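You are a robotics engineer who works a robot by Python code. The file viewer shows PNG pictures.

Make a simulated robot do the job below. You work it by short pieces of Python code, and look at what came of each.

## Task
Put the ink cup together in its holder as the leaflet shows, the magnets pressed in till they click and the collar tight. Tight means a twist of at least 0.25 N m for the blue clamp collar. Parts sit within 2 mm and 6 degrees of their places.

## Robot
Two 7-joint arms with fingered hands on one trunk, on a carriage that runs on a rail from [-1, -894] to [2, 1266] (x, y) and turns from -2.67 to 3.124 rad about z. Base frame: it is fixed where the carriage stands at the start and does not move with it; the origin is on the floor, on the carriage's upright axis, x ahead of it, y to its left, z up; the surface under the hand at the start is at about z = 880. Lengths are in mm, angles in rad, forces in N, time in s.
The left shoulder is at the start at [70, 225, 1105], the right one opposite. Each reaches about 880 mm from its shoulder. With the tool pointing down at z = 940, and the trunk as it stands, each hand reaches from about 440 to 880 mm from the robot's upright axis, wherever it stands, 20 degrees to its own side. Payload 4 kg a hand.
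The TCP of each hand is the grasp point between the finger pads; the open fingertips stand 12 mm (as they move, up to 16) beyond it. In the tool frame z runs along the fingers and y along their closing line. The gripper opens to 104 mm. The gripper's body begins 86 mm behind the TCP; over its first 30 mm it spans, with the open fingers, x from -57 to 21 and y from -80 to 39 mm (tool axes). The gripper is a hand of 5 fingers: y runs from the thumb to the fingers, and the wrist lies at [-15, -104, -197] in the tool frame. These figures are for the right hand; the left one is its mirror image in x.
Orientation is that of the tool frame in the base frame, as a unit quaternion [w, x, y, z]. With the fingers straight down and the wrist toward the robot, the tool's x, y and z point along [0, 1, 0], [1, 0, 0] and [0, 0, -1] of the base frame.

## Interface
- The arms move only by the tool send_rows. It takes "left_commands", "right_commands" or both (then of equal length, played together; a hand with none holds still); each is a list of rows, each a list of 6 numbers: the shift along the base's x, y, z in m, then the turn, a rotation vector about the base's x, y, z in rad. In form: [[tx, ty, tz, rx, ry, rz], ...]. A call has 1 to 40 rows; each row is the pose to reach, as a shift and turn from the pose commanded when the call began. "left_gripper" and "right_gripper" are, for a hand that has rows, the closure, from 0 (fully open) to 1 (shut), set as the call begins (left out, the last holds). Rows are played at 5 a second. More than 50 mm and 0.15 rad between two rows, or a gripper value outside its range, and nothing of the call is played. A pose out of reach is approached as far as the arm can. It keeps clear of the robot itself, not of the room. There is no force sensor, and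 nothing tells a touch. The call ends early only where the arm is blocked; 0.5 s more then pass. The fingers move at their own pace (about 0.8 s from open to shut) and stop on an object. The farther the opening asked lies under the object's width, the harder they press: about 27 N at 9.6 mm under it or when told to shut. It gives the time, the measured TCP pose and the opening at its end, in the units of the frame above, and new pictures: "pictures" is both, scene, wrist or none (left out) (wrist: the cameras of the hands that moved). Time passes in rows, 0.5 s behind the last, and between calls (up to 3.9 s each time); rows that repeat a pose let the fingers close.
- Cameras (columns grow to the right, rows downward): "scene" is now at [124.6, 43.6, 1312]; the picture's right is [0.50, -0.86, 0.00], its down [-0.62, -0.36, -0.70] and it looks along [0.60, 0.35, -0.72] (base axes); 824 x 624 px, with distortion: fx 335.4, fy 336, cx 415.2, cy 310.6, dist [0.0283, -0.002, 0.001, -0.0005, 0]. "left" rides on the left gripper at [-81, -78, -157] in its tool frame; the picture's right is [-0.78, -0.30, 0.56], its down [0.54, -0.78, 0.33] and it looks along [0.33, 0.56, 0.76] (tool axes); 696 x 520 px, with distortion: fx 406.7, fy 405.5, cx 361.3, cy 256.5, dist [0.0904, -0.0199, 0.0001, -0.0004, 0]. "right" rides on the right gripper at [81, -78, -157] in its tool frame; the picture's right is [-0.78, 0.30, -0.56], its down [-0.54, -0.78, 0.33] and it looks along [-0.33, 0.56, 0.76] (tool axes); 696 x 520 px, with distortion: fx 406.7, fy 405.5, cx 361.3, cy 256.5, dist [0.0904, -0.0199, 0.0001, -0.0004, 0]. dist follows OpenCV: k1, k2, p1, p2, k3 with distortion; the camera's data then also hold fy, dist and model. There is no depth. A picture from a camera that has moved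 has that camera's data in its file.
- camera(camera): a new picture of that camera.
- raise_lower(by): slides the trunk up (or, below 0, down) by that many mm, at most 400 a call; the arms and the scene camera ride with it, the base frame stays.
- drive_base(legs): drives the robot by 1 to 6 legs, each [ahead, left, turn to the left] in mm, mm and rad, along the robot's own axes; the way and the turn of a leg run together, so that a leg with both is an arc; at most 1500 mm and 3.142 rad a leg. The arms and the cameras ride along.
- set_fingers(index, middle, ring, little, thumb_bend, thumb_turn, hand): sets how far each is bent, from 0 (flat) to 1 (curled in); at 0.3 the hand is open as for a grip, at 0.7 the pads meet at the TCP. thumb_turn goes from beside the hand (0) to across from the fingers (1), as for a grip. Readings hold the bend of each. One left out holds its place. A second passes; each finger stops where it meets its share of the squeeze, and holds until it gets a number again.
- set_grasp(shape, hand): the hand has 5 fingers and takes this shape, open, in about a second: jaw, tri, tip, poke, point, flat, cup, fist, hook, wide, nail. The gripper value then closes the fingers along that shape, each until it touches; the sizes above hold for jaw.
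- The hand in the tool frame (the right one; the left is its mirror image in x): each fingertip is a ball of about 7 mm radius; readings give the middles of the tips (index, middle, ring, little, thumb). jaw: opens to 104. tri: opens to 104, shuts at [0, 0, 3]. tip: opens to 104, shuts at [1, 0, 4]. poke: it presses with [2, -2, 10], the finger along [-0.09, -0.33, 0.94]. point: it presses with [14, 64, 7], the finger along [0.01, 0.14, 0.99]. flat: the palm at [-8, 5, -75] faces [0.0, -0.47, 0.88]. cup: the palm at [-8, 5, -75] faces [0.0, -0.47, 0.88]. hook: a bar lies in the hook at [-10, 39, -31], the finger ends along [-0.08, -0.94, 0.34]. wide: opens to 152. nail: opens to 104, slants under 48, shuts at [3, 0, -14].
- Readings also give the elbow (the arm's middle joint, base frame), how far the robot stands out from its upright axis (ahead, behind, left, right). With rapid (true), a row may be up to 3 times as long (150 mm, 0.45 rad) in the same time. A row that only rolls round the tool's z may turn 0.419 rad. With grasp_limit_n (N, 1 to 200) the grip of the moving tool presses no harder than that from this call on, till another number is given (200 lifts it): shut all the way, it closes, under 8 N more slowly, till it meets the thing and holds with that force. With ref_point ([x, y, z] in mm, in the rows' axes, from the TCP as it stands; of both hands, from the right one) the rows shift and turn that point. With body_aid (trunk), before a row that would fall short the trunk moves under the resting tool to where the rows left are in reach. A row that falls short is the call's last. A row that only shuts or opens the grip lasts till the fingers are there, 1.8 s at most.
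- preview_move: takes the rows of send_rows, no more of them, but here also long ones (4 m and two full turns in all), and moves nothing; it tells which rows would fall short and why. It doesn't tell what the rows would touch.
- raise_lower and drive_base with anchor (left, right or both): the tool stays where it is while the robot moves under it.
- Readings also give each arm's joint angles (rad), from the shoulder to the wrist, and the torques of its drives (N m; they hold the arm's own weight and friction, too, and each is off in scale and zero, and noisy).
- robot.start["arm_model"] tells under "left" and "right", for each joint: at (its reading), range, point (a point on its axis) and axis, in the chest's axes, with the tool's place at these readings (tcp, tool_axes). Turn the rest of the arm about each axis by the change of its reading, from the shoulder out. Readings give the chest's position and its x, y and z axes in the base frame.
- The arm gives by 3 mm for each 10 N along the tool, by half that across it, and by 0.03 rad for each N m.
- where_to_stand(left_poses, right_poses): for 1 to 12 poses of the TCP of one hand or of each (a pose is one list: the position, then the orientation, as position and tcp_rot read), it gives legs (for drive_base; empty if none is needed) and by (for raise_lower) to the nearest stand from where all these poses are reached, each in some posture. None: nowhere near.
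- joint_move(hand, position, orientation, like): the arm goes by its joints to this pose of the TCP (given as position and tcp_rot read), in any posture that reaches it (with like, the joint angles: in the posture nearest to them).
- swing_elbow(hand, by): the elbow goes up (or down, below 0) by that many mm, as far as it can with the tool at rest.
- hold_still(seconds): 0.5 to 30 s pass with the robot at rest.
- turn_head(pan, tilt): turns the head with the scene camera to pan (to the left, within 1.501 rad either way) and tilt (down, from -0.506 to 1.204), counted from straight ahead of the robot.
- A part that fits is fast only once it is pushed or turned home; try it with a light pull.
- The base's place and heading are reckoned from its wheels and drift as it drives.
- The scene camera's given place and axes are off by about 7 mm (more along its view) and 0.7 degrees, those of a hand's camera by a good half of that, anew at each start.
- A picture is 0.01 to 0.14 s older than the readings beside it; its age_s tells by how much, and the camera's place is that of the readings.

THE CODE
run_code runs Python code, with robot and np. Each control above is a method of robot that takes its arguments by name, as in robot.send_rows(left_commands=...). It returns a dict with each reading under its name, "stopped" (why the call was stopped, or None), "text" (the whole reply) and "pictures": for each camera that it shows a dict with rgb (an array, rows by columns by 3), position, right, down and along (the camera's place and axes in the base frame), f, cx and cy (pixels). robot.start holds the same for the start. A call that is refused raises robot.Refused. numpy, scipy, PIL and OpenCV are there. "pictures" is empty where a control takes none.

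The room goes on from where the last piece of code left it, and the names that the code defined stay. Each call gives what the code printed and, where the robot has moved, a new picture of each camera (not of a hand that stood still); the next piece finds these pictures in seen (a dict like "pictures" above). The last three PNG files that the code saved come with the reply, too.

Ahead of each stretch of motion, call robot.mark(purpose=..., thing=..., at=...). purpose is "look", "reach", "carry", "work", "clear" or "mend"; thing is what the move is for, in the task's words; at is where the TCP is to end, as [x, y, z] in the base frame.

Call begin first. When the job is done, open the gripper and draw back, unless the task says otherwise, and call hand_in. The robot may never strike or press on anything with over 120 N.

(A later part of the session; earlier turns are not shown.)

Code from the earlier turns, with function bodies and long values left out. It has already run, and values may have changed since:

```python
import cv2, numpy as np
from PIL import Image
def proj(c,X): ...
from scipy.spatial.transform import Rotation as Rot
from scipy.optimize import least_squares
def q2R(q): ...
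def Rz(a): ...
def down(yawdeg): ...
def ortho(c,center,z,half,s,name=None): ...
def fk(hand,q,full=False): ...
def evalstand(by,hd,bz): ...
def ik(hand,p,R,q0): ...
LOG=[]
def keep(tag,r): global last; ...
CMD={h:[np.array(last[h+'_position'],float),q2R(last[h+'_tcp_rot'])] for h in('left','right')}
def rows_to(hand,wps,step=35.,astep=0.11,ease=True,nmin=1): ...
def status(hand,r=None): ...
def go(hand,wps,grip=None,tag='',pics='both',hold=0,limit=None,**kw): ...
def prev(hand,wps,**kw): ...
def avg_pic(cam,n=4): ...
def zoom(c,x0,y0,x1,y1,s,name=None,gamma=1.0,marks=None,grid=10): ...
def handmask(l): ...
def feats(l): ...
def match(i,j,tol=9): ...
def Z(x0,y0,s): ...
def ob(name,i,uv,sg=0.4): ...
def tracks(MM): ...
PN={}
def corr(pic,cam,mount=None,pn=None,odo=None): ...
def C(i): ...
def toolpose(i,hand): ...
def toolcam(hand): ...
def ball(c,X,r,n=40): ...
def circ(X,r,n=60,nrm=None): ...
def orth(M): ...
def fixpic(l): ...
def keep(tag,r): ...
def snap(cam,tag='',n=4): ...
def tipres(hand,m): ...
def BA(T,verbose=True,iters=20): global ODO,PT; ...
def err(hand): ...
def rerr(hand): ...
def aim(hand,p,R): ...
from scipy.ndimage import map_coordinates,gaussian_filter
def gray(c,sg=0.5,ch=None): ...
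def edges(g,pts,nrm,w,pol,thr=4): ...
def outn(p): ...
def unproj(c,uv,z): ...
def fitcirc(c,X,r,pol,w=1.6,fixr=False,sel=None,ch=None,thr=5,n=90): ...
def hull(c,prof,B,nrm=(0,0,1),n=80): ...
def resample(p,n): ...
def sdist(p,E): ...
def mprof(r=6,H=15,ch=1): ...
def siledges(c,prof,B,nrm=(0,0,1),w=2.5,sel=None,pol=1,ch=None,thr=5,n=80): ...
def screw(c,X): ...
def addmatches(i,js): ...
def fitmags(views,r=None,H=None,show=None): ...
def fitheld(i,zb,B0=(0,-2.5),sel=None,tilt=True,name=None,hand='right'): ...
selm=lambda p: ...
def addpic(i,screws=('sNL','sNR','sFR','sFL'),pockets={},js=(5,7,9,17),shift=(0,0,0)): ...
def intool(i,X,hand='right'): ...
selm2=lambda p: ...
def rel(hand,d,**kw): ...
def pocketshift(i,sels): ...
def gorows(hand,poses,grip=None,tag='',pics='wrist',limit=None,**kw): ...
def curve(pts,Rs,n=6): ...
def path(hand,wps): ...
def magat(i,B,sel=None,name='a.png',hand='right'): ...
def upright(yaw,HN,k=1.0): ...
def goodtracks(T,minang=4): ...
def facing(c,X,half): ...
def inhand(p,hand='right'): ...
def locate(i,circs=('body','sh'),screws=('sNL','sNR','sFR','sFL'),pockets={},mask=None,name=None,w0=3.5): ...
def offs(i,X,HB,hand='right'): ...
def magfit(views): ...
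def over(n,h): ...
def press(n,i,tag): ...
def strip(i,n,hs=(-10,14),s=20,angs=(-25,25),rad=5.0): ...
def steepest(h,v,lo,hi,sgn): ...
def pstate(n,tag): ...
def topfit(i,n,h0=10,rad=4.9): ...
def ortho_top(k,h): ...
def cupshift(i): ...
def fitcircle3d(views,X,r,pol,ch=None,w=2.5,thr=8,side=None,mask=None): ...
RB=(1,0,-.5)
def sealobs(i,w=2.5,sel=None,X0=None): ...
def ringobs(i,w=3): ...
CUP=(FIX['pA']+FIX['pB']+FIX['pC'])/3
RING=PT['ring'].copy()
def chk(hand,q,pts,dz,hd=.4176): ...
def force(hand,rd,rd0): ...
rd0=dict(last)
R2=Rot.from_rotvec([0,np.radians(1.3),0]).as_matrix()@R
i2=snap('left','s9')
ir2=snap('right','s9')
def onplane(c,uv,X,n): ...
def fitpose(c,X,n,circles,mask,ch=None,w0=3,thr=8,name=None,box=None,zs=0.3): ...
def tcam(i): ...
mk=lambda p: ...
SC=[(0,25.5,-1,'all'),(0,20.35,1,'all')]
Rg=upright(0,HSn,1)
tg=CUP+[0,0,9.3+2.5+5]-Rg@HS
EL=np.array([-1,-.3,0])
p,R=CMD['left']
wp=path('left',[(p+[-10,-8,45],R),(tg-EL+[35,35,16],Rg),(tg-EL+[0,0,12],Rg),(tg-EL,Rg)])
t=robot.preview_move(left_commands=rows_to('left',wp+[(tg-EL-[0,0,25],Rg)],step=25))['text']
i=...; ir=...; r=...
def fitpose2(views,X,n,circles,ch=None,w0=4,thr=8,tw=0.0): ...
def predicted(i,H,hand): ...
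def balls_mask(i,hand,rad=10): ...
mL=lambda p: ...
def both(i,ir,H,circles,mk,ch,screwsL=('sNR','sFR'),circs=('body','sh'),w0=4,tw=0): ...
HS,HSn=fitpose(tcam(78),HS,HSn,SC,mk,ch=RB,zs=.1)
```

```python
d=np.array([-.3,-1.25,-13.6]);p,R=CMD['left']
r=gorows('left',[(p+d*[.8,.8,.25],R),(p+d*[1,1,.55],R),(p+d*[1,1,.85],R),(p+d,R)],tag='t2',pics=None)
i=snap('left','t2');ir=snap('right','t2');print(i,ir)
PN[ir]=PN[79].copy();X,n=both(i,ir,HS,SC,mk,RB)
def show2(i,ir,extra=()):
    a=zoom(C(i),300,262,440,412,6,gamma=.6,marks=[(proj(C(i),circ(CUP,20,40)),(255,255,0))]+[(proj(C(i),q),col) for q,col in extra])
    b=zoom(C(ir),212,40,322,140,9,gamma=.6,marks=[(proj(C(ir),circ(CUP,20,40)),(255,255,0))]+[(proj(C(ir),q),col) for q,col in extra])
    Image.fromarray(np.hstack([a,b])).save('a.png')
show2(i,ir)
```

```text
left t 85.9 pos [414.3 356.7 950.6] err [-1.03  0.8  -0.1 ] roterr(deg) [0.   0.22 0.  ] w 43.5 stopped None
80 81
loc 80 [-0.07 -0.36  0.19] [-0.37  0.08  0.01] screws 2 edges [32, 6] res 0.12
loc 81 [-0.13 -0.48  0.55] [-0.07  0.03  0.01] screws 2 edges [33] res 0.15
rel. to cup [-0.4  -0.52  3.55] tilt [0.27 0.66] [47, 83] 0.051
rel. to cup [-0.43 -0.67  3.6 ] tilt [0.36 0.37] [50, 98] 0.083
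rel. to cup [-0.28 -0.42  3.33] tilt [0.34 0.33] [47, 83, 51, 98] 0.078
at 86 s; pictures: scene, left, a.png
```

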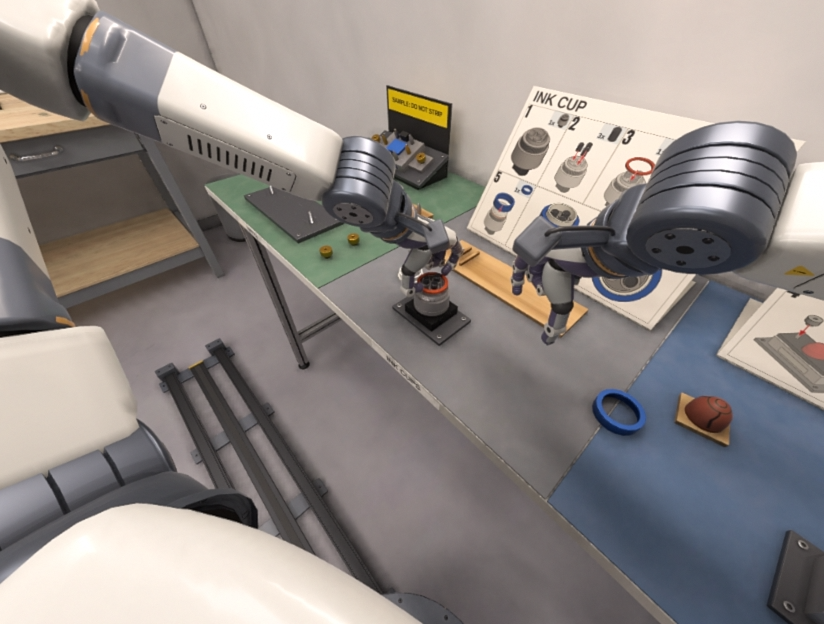

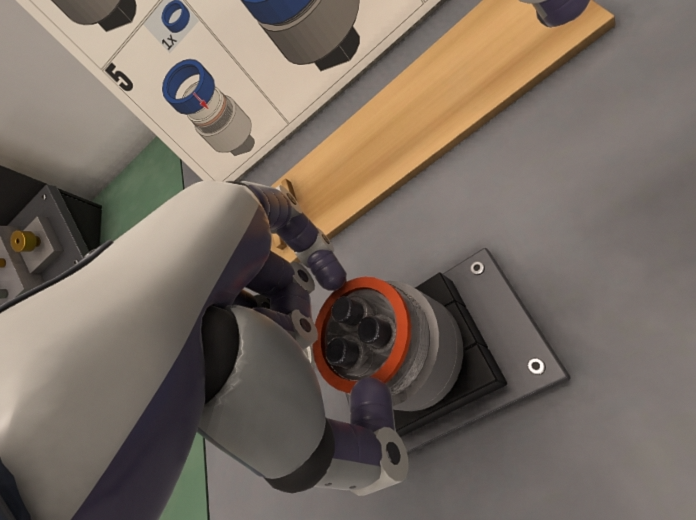

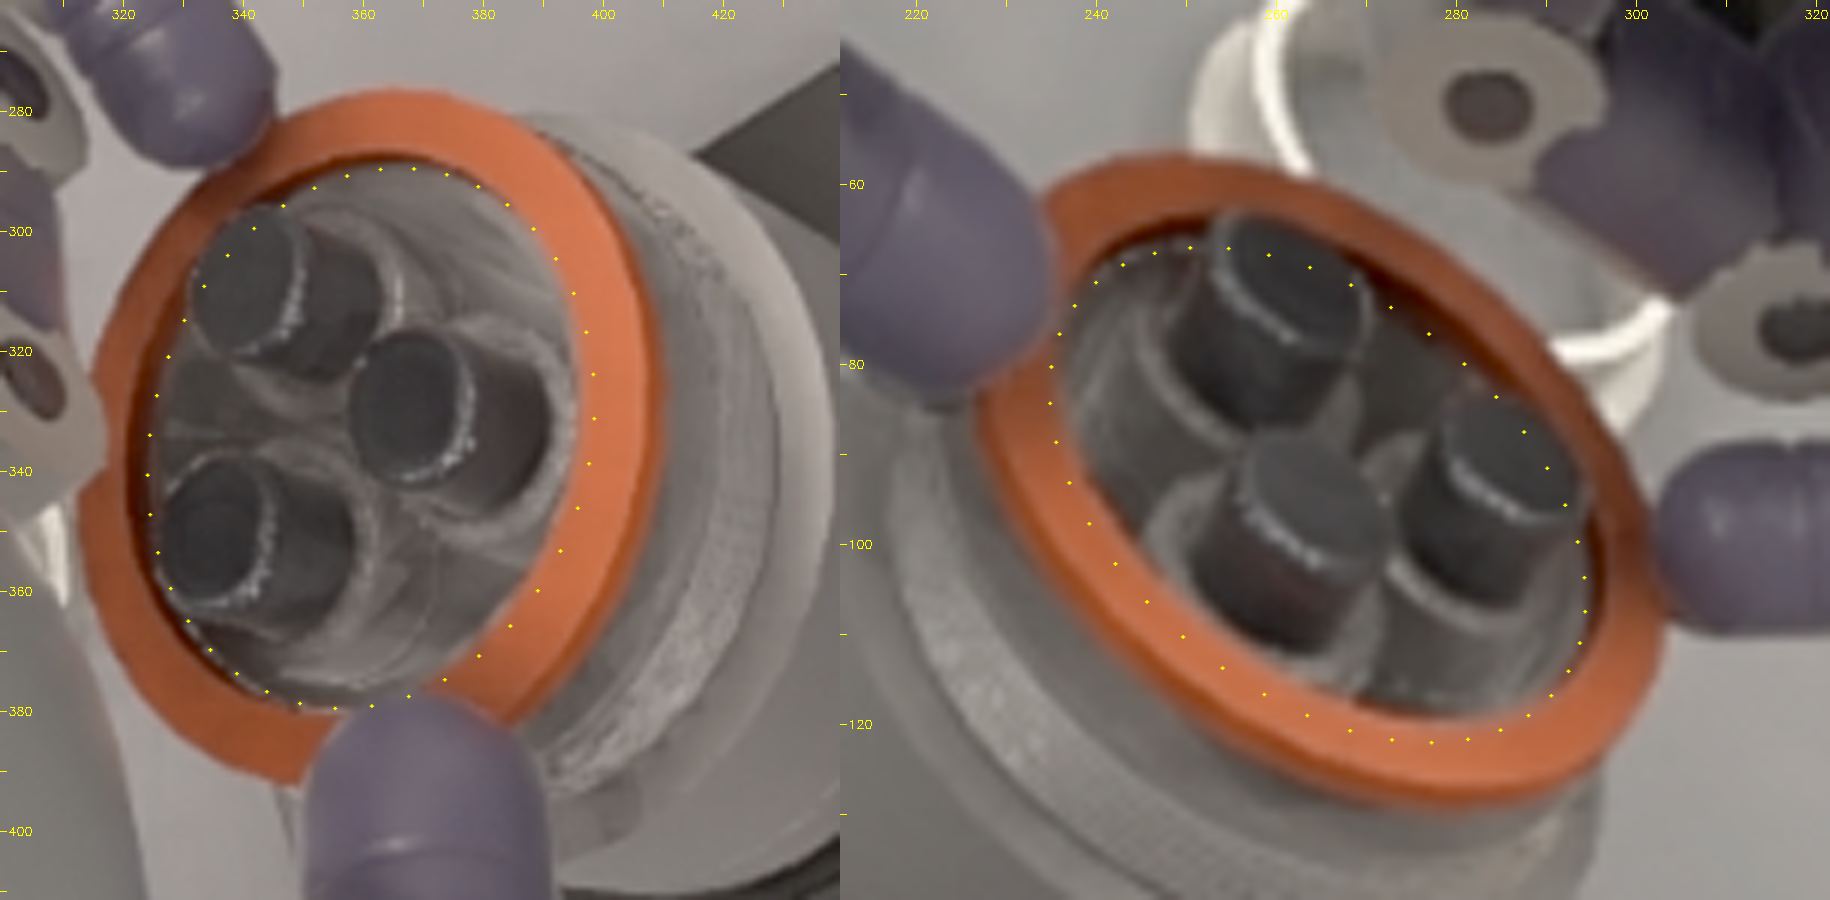

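```python
p,R=CMD['left'];d=np.array([.38,.52,0])
r=gorows('left',[(p+d+[0,0,-.3],R),(p+d+[0,0,-1.3],R),(p+d+[0,0,-2.4],R),(p+d+[0,0,-3.6],R)],tag='t3',pics=None)
i=snap('left','t3');ir=snap('right','t3');print(i,ir)
HS2,HSn2=fitpose(tcam(i),HS,HSn,SC,mk,ch=RB,zs=.1)
PN[ir]=PN[79].copy();X,n=both(i,ir,HS,SC,mk,RB,circs=('body',));show2(i,ir)
```

```text
left t 86.9 pos [414.5 356.2 948.3] err [-1.21 -0.22  1.2 ] roterr(deg) [-0.08  0.3   0.16] w 43.5 stopped None
82 83
pose [ -2.25  -0.78 -10.71] tilt [0.55 0.37] [47, 73] 0.078
loc 82 [-0.11  0.04 -0.41] [-0.24  0.05  0.01] screws 2 edges [29] res 0.09
loc 83 [-0.18 -0.47  0.51] [-0.07  0.02  0.01] screws 2 edges [34] res 0.1
rel. to cup [-0.99 -1.21  2.06] tilt [0.44 0.73] [46, 75] 0.056
rel. to cup [-1.48 -3.36  3.69] tilt [-0.51 -0.1 ] [48, 74] 0.106
rel. to cup [ 0.25 -0.27  0.24] tilt [-1.19 -0.97] [49, 71, 54, 75] 0.136
at 87 s; pictures: scene, left, a.png
```

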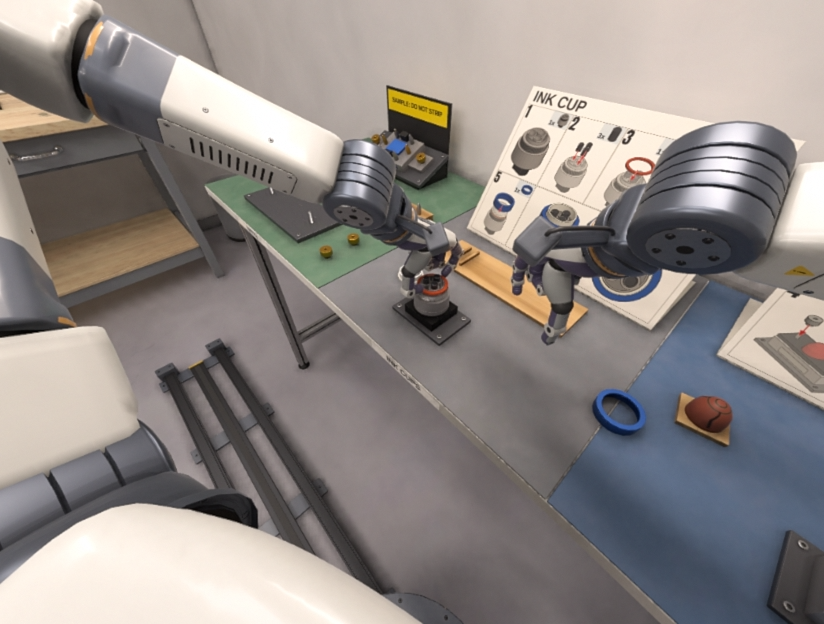

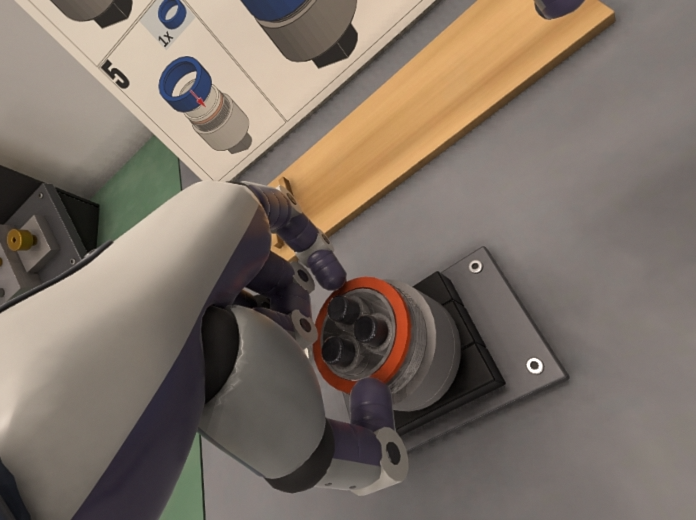

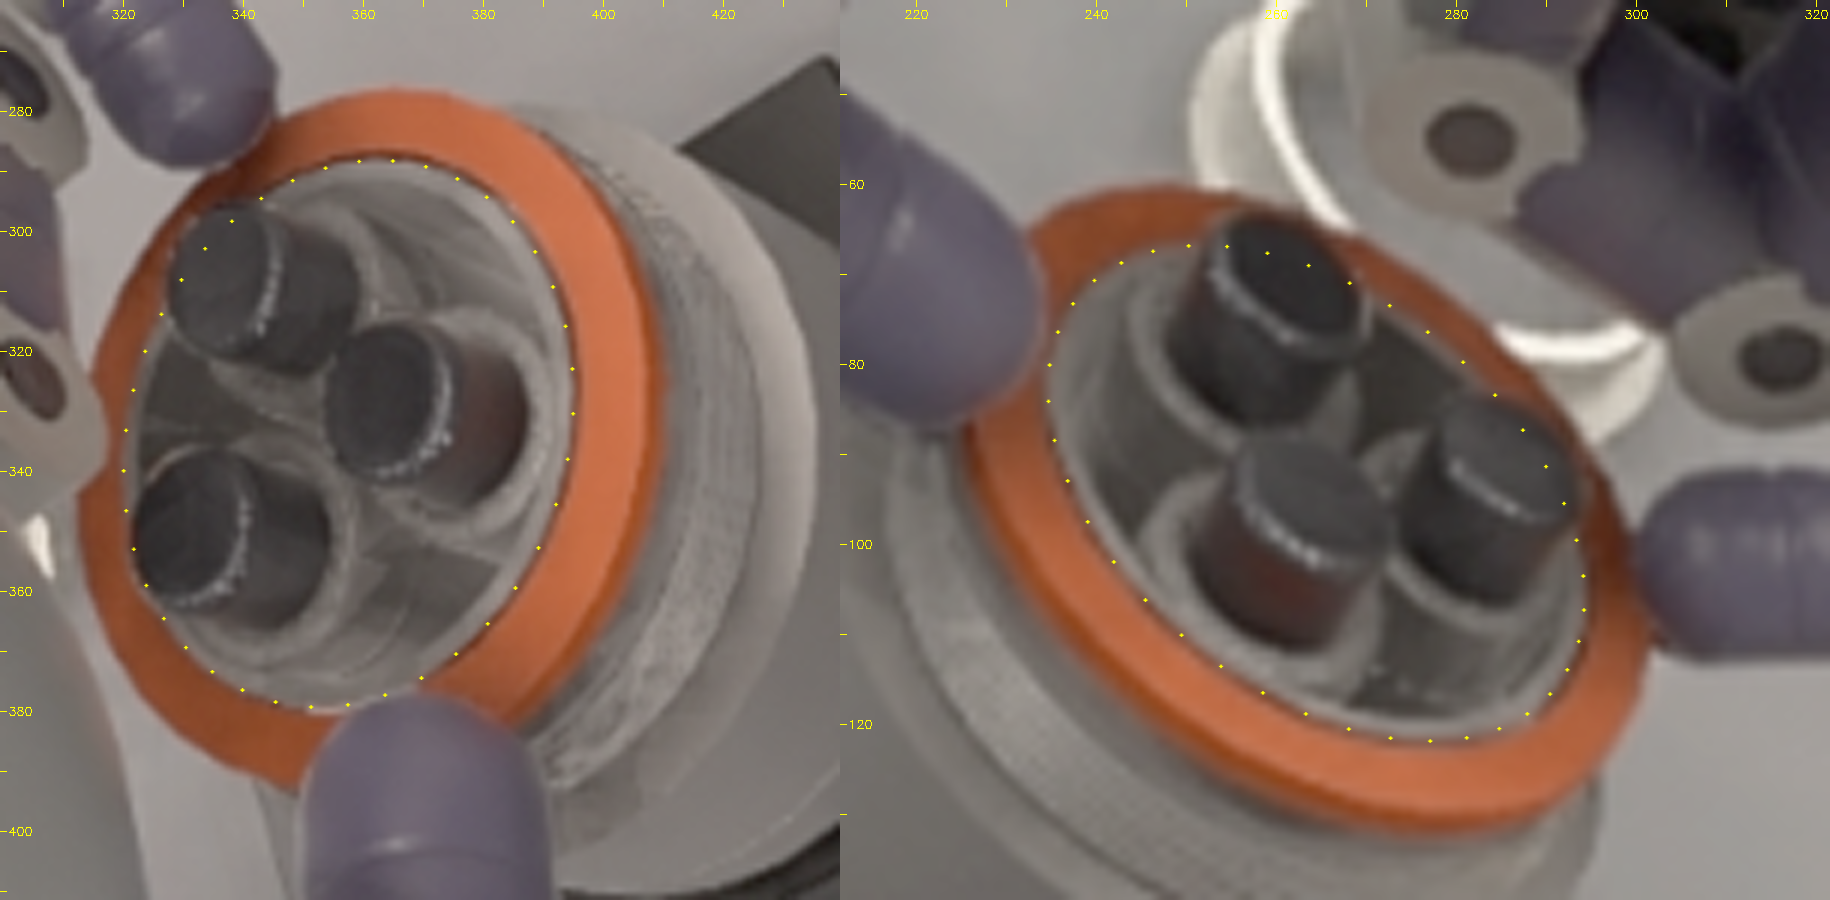

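```python
p,R=CMD['left']
r=gorows('left',[(p+[0,0,-1.8],R),(p+[0,0,-3.6],R)],tag='t4',pics=None)
ir=snap('right','t4');PN[ir]=PN[83].copy()
X,n=fitpose2([(C(ir),balls_mask(ir,'left'))],CUP-[0,0,3.5],[0,0,1],[(0,25.5,-1,'all')],ch=RB,w0=3,tw=20)
robot.mark(purpose='clear',thing='red seal',at=[415,356,975])
p,R=CMD['left']
r=gorows('left',[(p+[0,0,dz],R) for dz in(0,0,3,10,20,30)],grip=0.525,tag='t5',pics=None);print(r['left_fingertips'])
i=snap('left','t5');ir=snap('right','t5');PN[ir]=PN[83].copy();locate(i,circs=('body',),screws=('sNR','sFR'),mask=mL)
ex=[(circ(CUP-[0,0,3.5],25.5,50),(0,255,0))]
Image.fromarray(np.hstack([zoom(C(i),330,265,470,415,6,gamma=.6,marks=[(proj(C(i),ex[0][0]),(0,255,0))]),zoom(C(ir),205,50,315,150,9,gamma=.6,marks=[(proj(C(ir),ex[0][0]),(0,255,0))])])).save('a.png')
```

```text
left t 87.6 pos [415.5 356.3 945.9] err [-0.21 -0.12  2.4 ] roterr(deg) [0.   0.22 0.  ] w 43.5 stopped None
rel. to cup [-1.36 -3.57  1.92] tilt [-0.44 -0.19] [58] 0.069
left t 89.7 pos [414.4 355.1 973.9] err [-1.31 -1.32  0.4 ] roterr(deg) [0.   0.22 0.  ] w 49.6 stopped None
[[-1.6, 31.9, -12.6], [8.9, -3.4, -48.3], [24.6, -7.0, -56.0], [35.7, -7.3, -63.1], [-1.3, -33.6, -12.7]]
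loc 85 [0.68 1.8  0.12] [-0.32  0.08  0.02] screws 2 edges [38] res 0.16
at 90 s; pictures: scene, left, a.png
```

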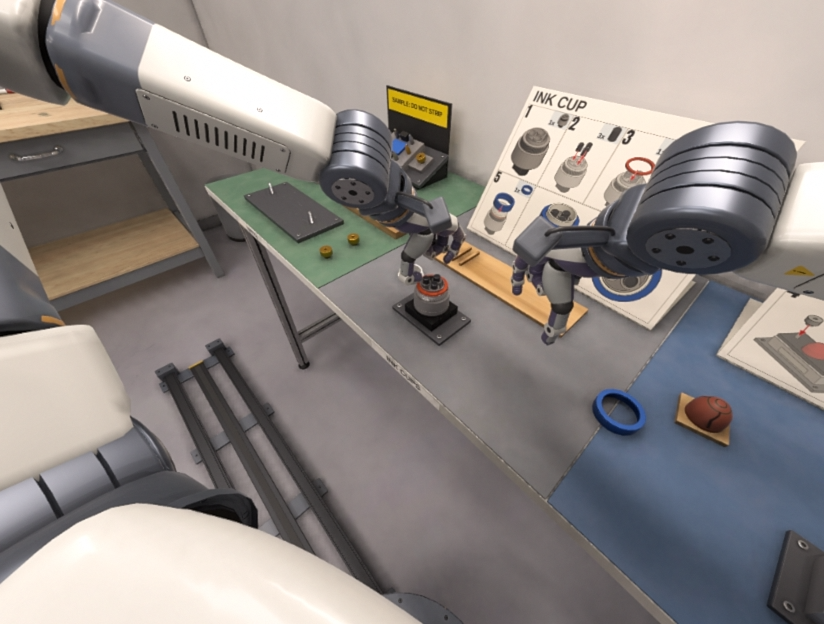

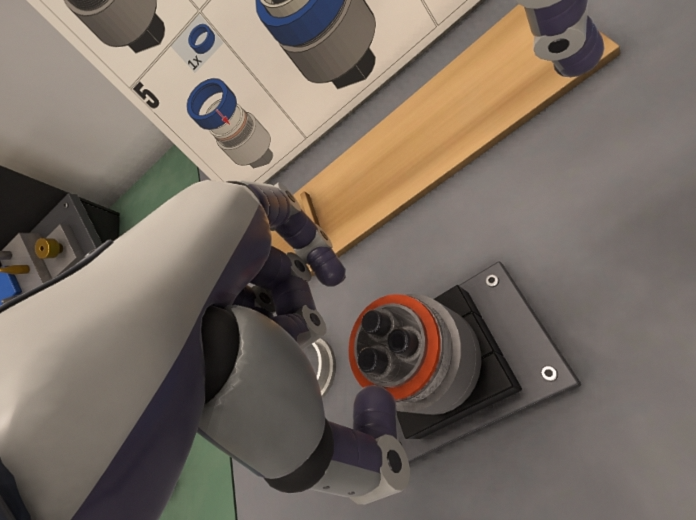

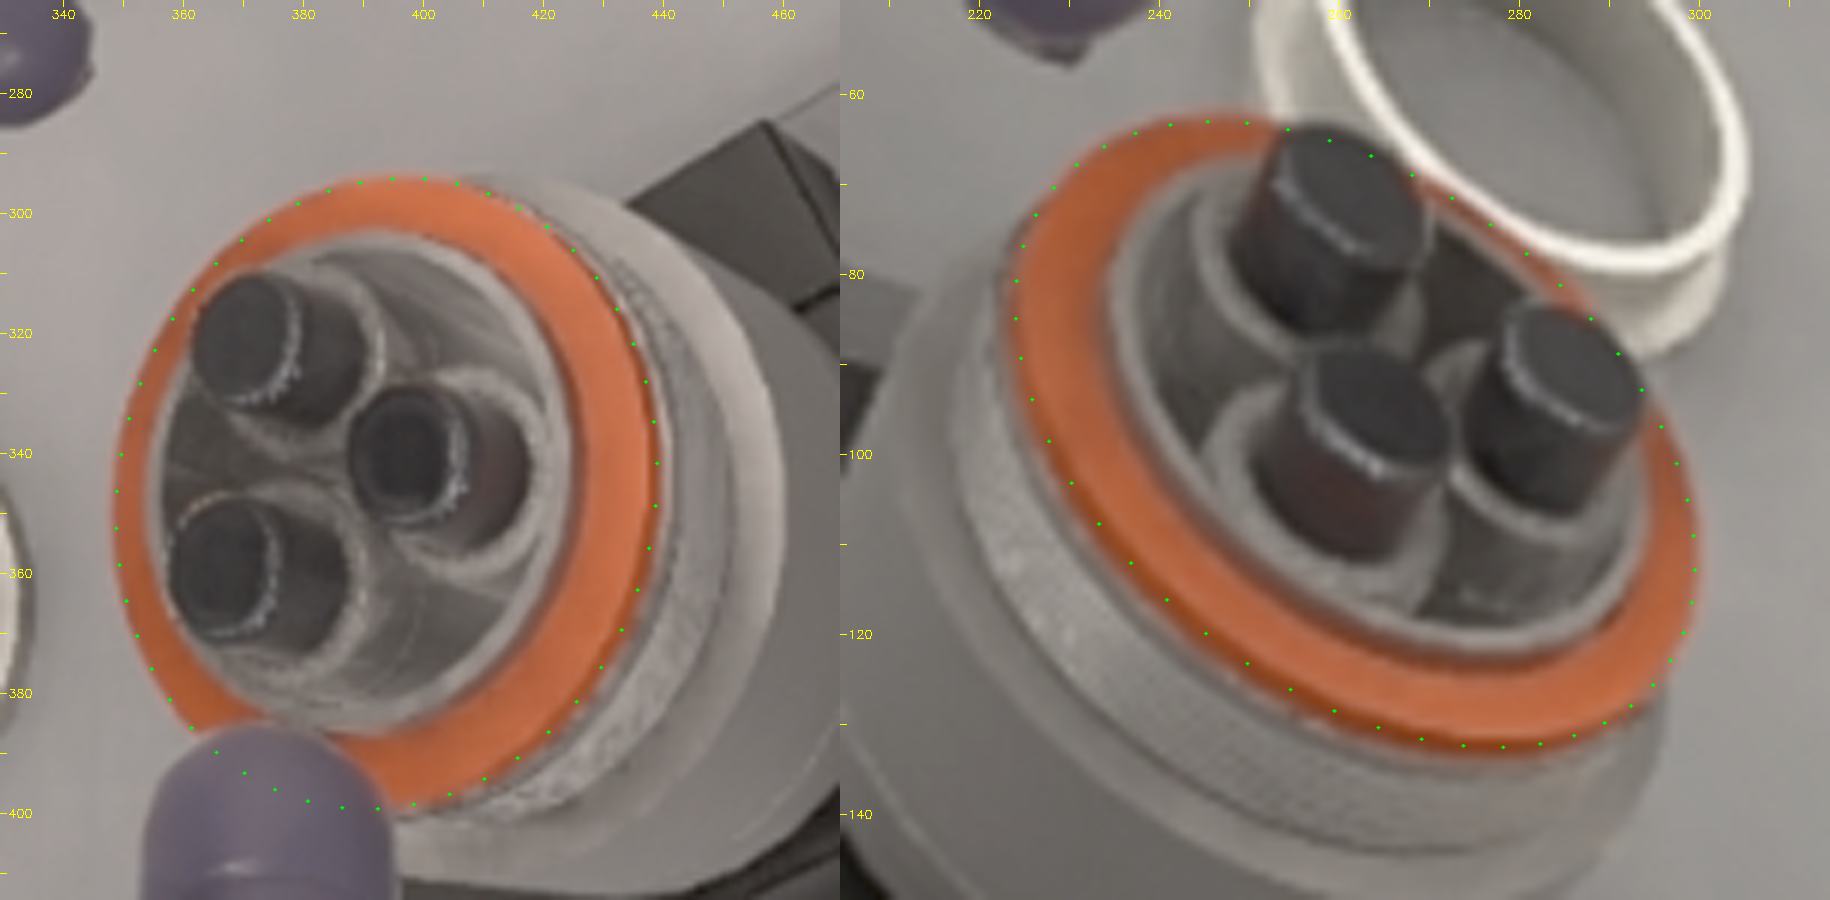

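```python
i=85;ir=86;cl_=locate(i,circs=('body',),screws=('sNR','sFR'),mask=mL);cr_=C(ir)
mk2=lambda p:(p[:,1]>380)&(p[:,0]<400)
mr2=lambda p:((p[:,0]>250)&(p[:,0]<296)&(p[:,1]<98))
# top face: near edge (bright top to dark wall) and far silhouette
for c,m in((cl_,mk2),(cr_,mr2)):
    g=gray(c,.3,ch=(1,0,0));g2=gray(c,.3,ch=RB);a0=np.arctan2(c['position'][1]-CUP[1],c['position'][0]-CUP[0]);h=np.arange(-10,2,.05)
    for nm,da,rad in(('near',0,25.5),('near-30',-30,25.5),('near+30',30,25.5),('far',180,25.5),('boss near',0,20.0)):
        a=a0+np.radians(np.linspace(-10,10,15)+da);V=[];W=[]
        for z in h:
            q=proj(c,CUP+np.c_[rad*np.cos(a),rad*np.sin(a),0*a+z]);V.append(map_coordinates(g,[q[:,1],q[:,0]],order=3).mean());W.append(map_coordinates(g2,[q[:,1],q[:,0]],order=3).mean())
        V=np.array(V);W=np.array(W)
        print(nm,'red up',steepest(h,V,-6,1.5,1),'red down',steepest(h,V,-9,1.5,-1),'chroma up',steepest(h,W,-9,1.5,1),'chroma down',steepest(h,W,-9,1.5,-1))
# thickness when held (picture 79)
c=C(79);g=gray(c,.3,ch=(1,0,0));g2=gray(c,.3,ch=RB);a0=np.arctan2(c['position'][1]-CUP[1],c['position'][0]-CUP[0]);h=np.arange(10,22,.05);a=a0+np.radians(np.linspace(-10,10,15));V=[];W=[]
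for z in h:
    q=proj(c,CUP+[.4,1.2,0]+np.c_[25.5*np.cos(a),25.5*np.sin(a),0*a+z]);V.append(map_coordinates(g,[q[:,1],q[:,0]],order=3).mean());W.append(map_coordinates(g2,[q[:,1],q[:,0]],order=3).mean())
print('held',steepest(h,np.array(V),16,21,1),steepest(h,np.array(W),10,16.5,1))
Image.fromarray(np.hstack([zoom(C(62),215,95,305,160,10,gamma=.6),zoom(C(ir),215,95,305,160,10,gamma=.6)])).save('a.png')
```

```text
loc 85 [0.68 1.79 0.14] [-0.32  0.07  0.02] screws 2 edges [38] res 0.15
near red up -1.85 red down -8.6 chroma up -1.9 chroma down -8.65
near-30 red up -1.9 red down -8.9 chroma up -5.1 chroma down -8.95
near+30 red up -1.9 red down -4.55 chroma up -2.0 chroma down -8.8
far red up -2.7 red down -1.4 chroma up -9.0 chroma down -1.65
boss near red up 0.35 red down -2.8 chroma up 0.4 chroma down -2.8
near red up -2.4 red down -8.15 chroma up -2.45 chroma down -8.2
near-30 red up -2.35 red down -8.2 chroma up -2.45 chroma down -8.25
near+30 red up -2.4 red down -8.15 chroma up -2.45 chroma down -8.2
far red up -2.8 red down -1.25 chroma up -2.8 chroma down -1.3
boss near red up 0.2 red down -2.8 chroma up -8.55 chroma down -2.8
held 17.7 14.55
at 90 s; pictures: a.png
```

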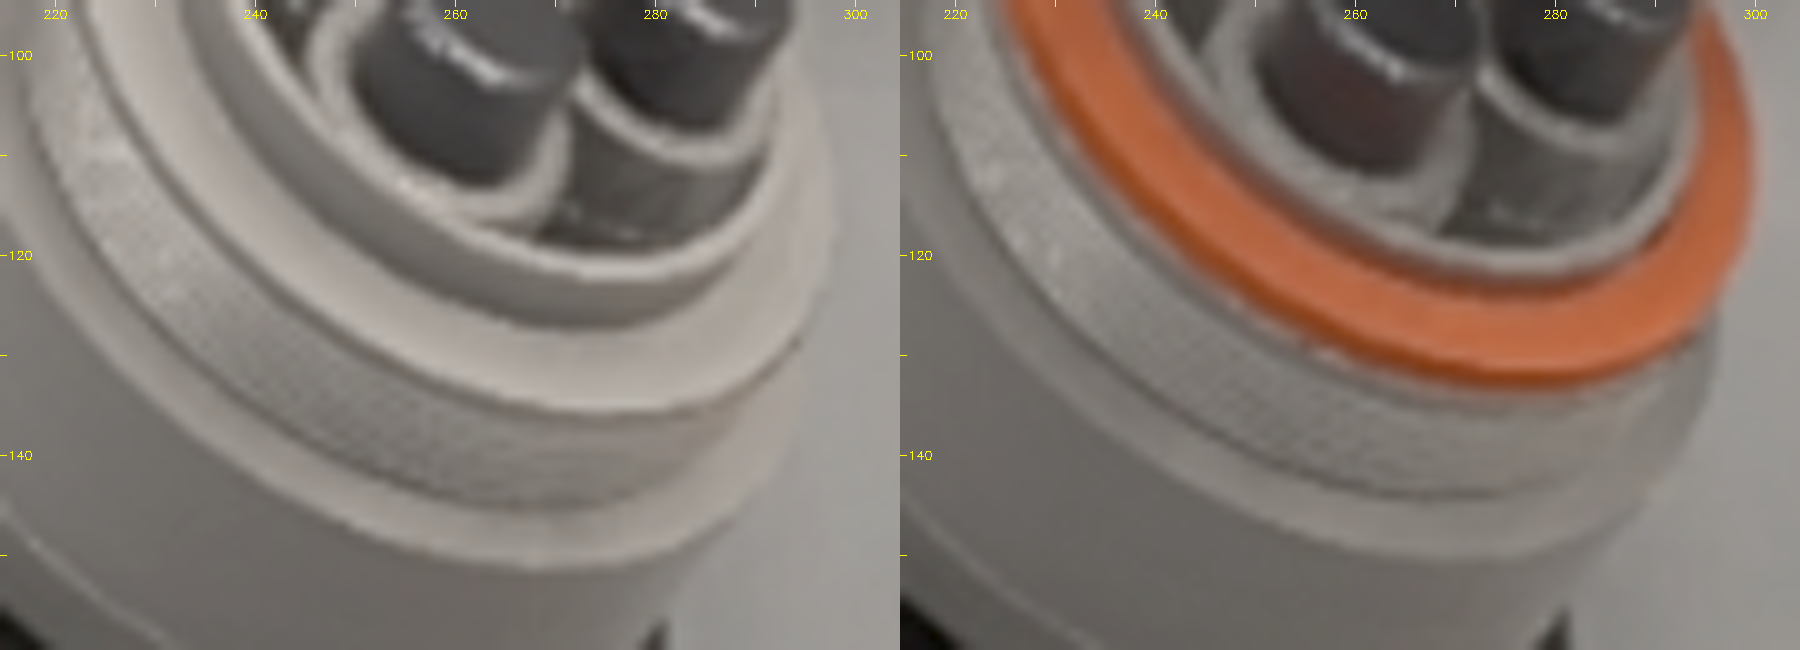

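```python
Rg=down(0);EL=np.array([-1,-.3,0.3])
tg=RING+[0,0,0]-Rg@[1.5,0,0]
robot.mark(purpose='reach',thing='white ring',at=[float(x) for x in tg])
r=go('left',path('left',[((432,395,978),Rg),(tg-EL+[0,0,45],Rg)]),tag='u0',step=30,pics=None)
r=keep('tri',robot.set_grasp(shape='tri',hand='left'));print(r['left_fingertips'])
r=go('left',[(tg-EL+[0,0,16],Rg)],grip=0.38,tag='u1',step=12,pics=None,hold=2);print(r['left_fingertips'])
i=snap('left','u1');print(i);c=C(i);tl=toolcam('left')
zoom(c,290,225,450,460,5,'a.png',gamma=.8,marks=[(ball(tl,np.array(r['left_fingertips'][k]),6.5),(255,255,0)) for k in(0,1,4)]+[(proj(c,circ(RING,22.8)),(0,255,0))])
```

```text
left t 91.2 pos [462.2 459.2 939.8] err [-0.9   0.15  0.66] roterr(deg) [ 0.08 -0.08 -0.  ] w 49.7 stopped None
[[-8.7, 56.2, 3.8], [9.2, 53.9, 5.0], [25.2, -6.9, -55.4], [37.4, -8.0, -62.0], [-0.7, -58.1, 1.6]]
left t 93.3 pos [463.4 458.5 911.2] err [ 0.3  -0.55  1.06] roterr(deg) [ 0.08 -0.08  0.  ] w 64.1 stopped None
[[-8.6, 39.4, 3.9], [8.8, 39.1, 3.1], [25.2, -6.9, -55.4], [36.3, -8.1, -62.1], [1.5, -39.4, 2.6]]
87
at 93 s; pictures: scene, left, a.png
```

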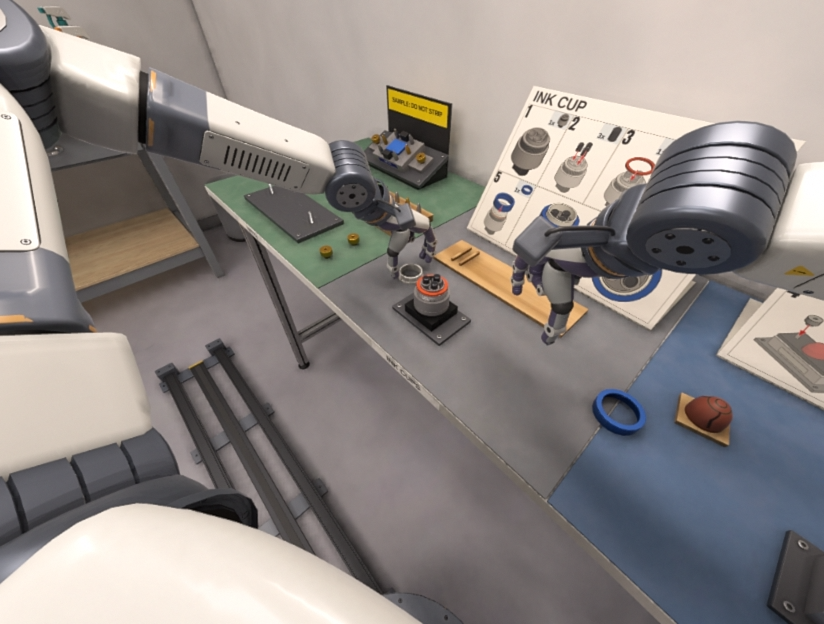

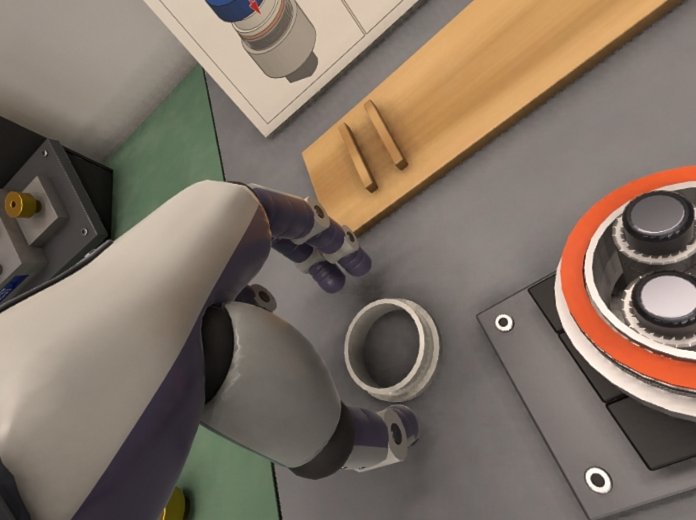

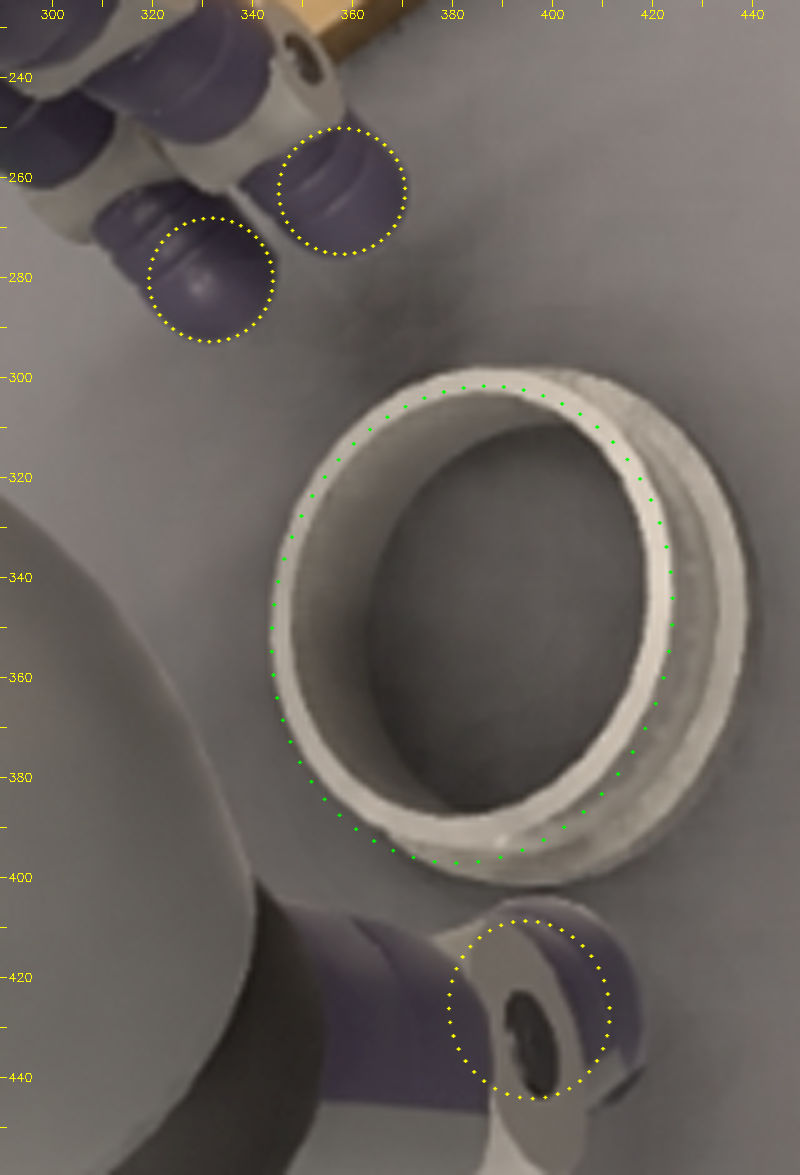

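```python
RC=[(0,22.85,-1,'all'),(0,20.33,1,'all')]
no=lambda p:np.zeros(len(p),bool)
o=ringobs(87,w=5);print(o);H0=intool(87,o[0],'left');print(H0)
H1,Hn=fitpose(tcam(87),H0,np.array([0,0,-1.]),RC,no,zs=.1)
Rn=q2R(last['left_tcp_rot']);d=Rn@((H0+H1)/2-[0,0.3,-0.5]);print(d);p,R=CMD['left']
r=gorows('left',[(p+d*[.7,.7,.3],R),(p+d*[1,1,.7],R),(p+d,R)],tag='u2',pics=None)
i=snap('left','u2');o=ringobs(i,w=5);print(intool(i,o[0],'left'))
r=gorows('left',[tuple(CMD['left'])]*2,grip=1,limit=10,tag='u3',pics=None);print(r['left_fingertips'])
i1=snap('left','u3')
robot.mark(purpose='carry',thing='white ring',at=[415,355,967])
p,R=CMD['left']
r=gorows('left',[(p+[0,0,dz],R) for dz in(6,16,32,50)],tag='u4',pics=None);print(r['left_fingertips'])
i2=snap('left','u4');print(i1,i2)
Image.fromarray(np.hstack([zoom(C(k),300,250,440,430,5,gamma=.8) for k in(i1,i2)])).save('a.png')
```

```text
(array([463.69, 459.64, 894.44]), np.float64(22.90656277477815), np.float64(20.47316793876078), 0.05012917897630054, 0.0477071773763349)
[ 1.08  0.26 16.76]
pose [ 0.65 -0.16 15.82] tilt [0.34 0.14] [117, 120] 0.057
[ -0.22   0.89 -16.79]
left t 94.3 pos [463.2 460.1 893. ] err [ 0.32  0.17 -0.35] roterr(deg) [ 0.08 -0.08  0.  ] w 64.4 stopped None
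[-0.38 -0.24 -1.44]
left t 96.0 pos [463.1 460.  893.4] err [0.22 0.07 0.05] roterr(deg) [ 0.16 -0.16  0.  ] w 39.9 stopped None
[[-8.6, 26.2, 4.0], [8.7, 25.8, 3.7], [25.1, -6.8, -58.3], [36.0, -8.0, -65.2], [1.0, -27.9, 2.5]]
left t 97.3 pos [463.2 460.9 944.3] err [0.32 0.97 0.95] roterr(deg) [ 0.16 -0.16  0.  ] w 37.7 stopped None
[[-8.8, 25.8, 4.5], [8.7, 25.8, 3.7], [24.9, -4.2, -65.0], [36.9, -5.6, -71.3], [0.9, -29.5, 3.4]]
89 90
at 97 s; pictures: scene, left, a.png
```

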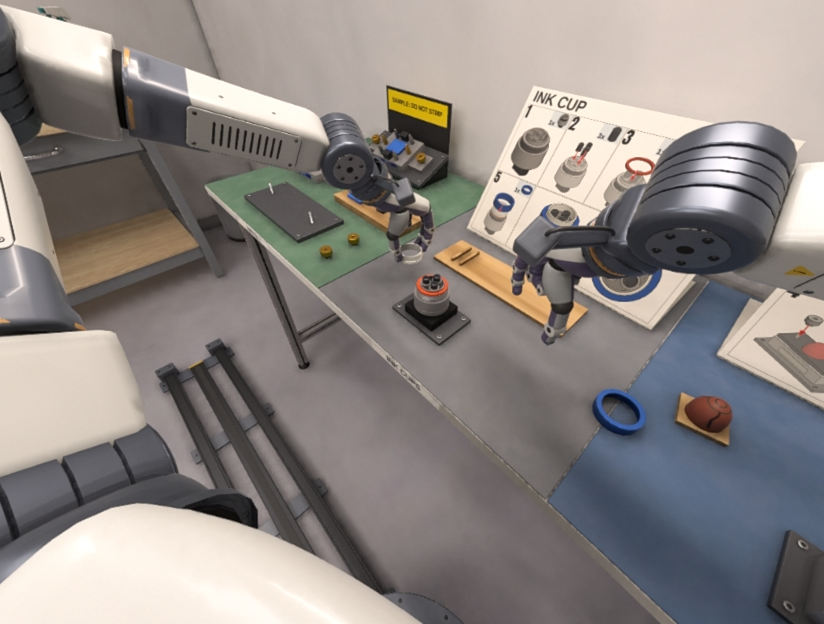

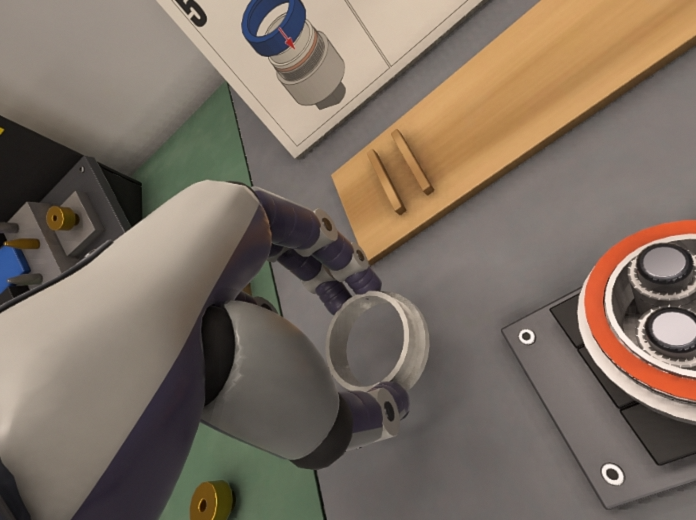

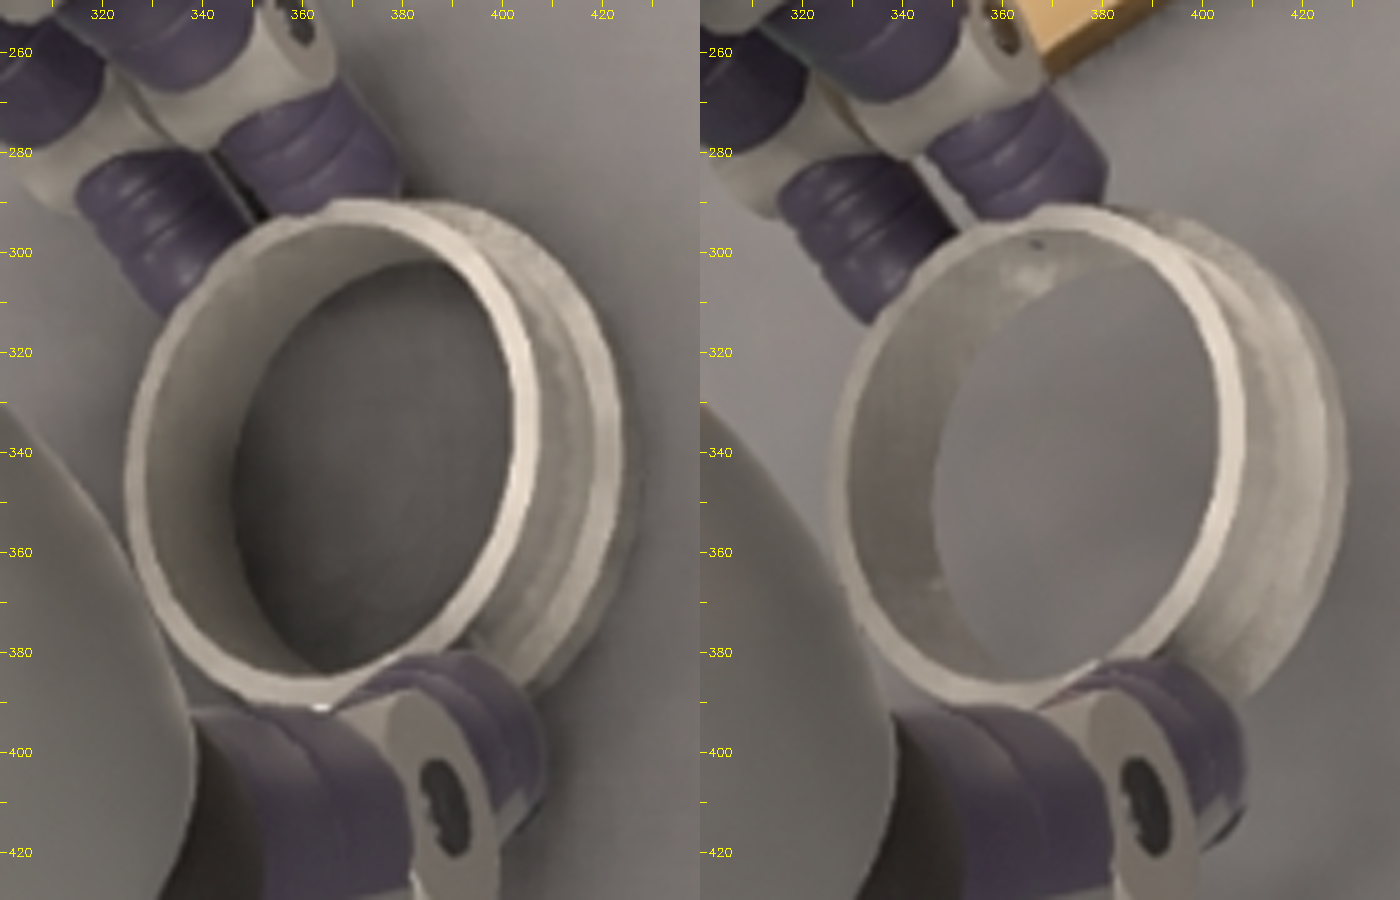

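```python
mkr=lambda p:((p[:,0]>352)&(p[:,0]<412)&(p[:,1]>378))|((p[:,0]<384)&(p[:,1]<315)&(np.hypot(p[:,0]-367,p[:,1]-342)>46))|((p[:,0]<340)&(p[:,1]>362)&(np.hypot(p[:,0]-367,p[:,1]-342)>46))
HR,HRn=fitpose(tcam(89),np.array([0,-.8,-1.]),np.array([0,0,-1.]),RC,mkr,zs=.1)
HR,HRn=fitpose(tcam(90),HR,HRn,RC,mkr,zs=.1,thr=5)
RC2=RC+[(-14,25.45,-1,'near'),(-14,20.35,1,'far')]
HR,HRn=fitpose(tcam(90),HR,HRn,RC2,mkr,zs=.1,thr=4,w0=2,name='b.png',box=(310,275,440,405,7))
Rg=upright(0,HRn,1);tg=CUP+[0,0,28]-Rg@HR;EL=np.array([-.7,.3,0.3]);print(tg)
p,R=CMD['left'];wp=path('left',[(p+[-3,-6,35],R),(tg-EL+[20,45,10],Rg),(tg-EL+[0,0,8],Rg),(tg-EL,Rg)])
t=robot.preview_move(left_commands=rows_to('left',wp+[(tg-EL-[0,0,20],Rg)],step=25))['text'];print(t)
if t.startswith('every') and np.degrees(np.arccos(abs(HRn[2])))<5:
    r=go('left',wp,tag='v1',step=20,pics=None,hold=1)
    i=snap('left','v1');ir=snap('right','v1');print(i,ir)
    Image.fromarray(np.hstack([zoom(C(i),310,265,490,445,5,gamma=.7),zoom(C(ir),195,5,345,155,6,gamma=.7)])).save('a.png')
```

```text
pose [-0.17 -0.88 -1.82] tilt [1.25 0.81] [69, 89] 0.055
pose [-0.35 -1.54 -1.72] tilt [0.73 0.86] [70, 93] 0.086
pose [-0.15 -1.37 -1.35] tilt [0.5  0.75] [71, 94, 34, 8] 0.075
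[415.91 355.31 983.24]
every row is in reach
left fingertips at the last pose, as now bent (base frame): [[441.0, 346.0, 960.0], [442.0, 364.0, 960.0], [410.0, 380.0, 1028.0], [409.0, 392.0, 1035.0], [387.0, 355.0, 960.0]]
left t 99.5 pos [415.2 355.4 983.6] err [-1.41  0.39  0.66] roterr(deg) [0.07 0.18 0.  ] w 37.7 stopped None
91 92
at 100 s; pictures: scene, left, b.png, a.png
```

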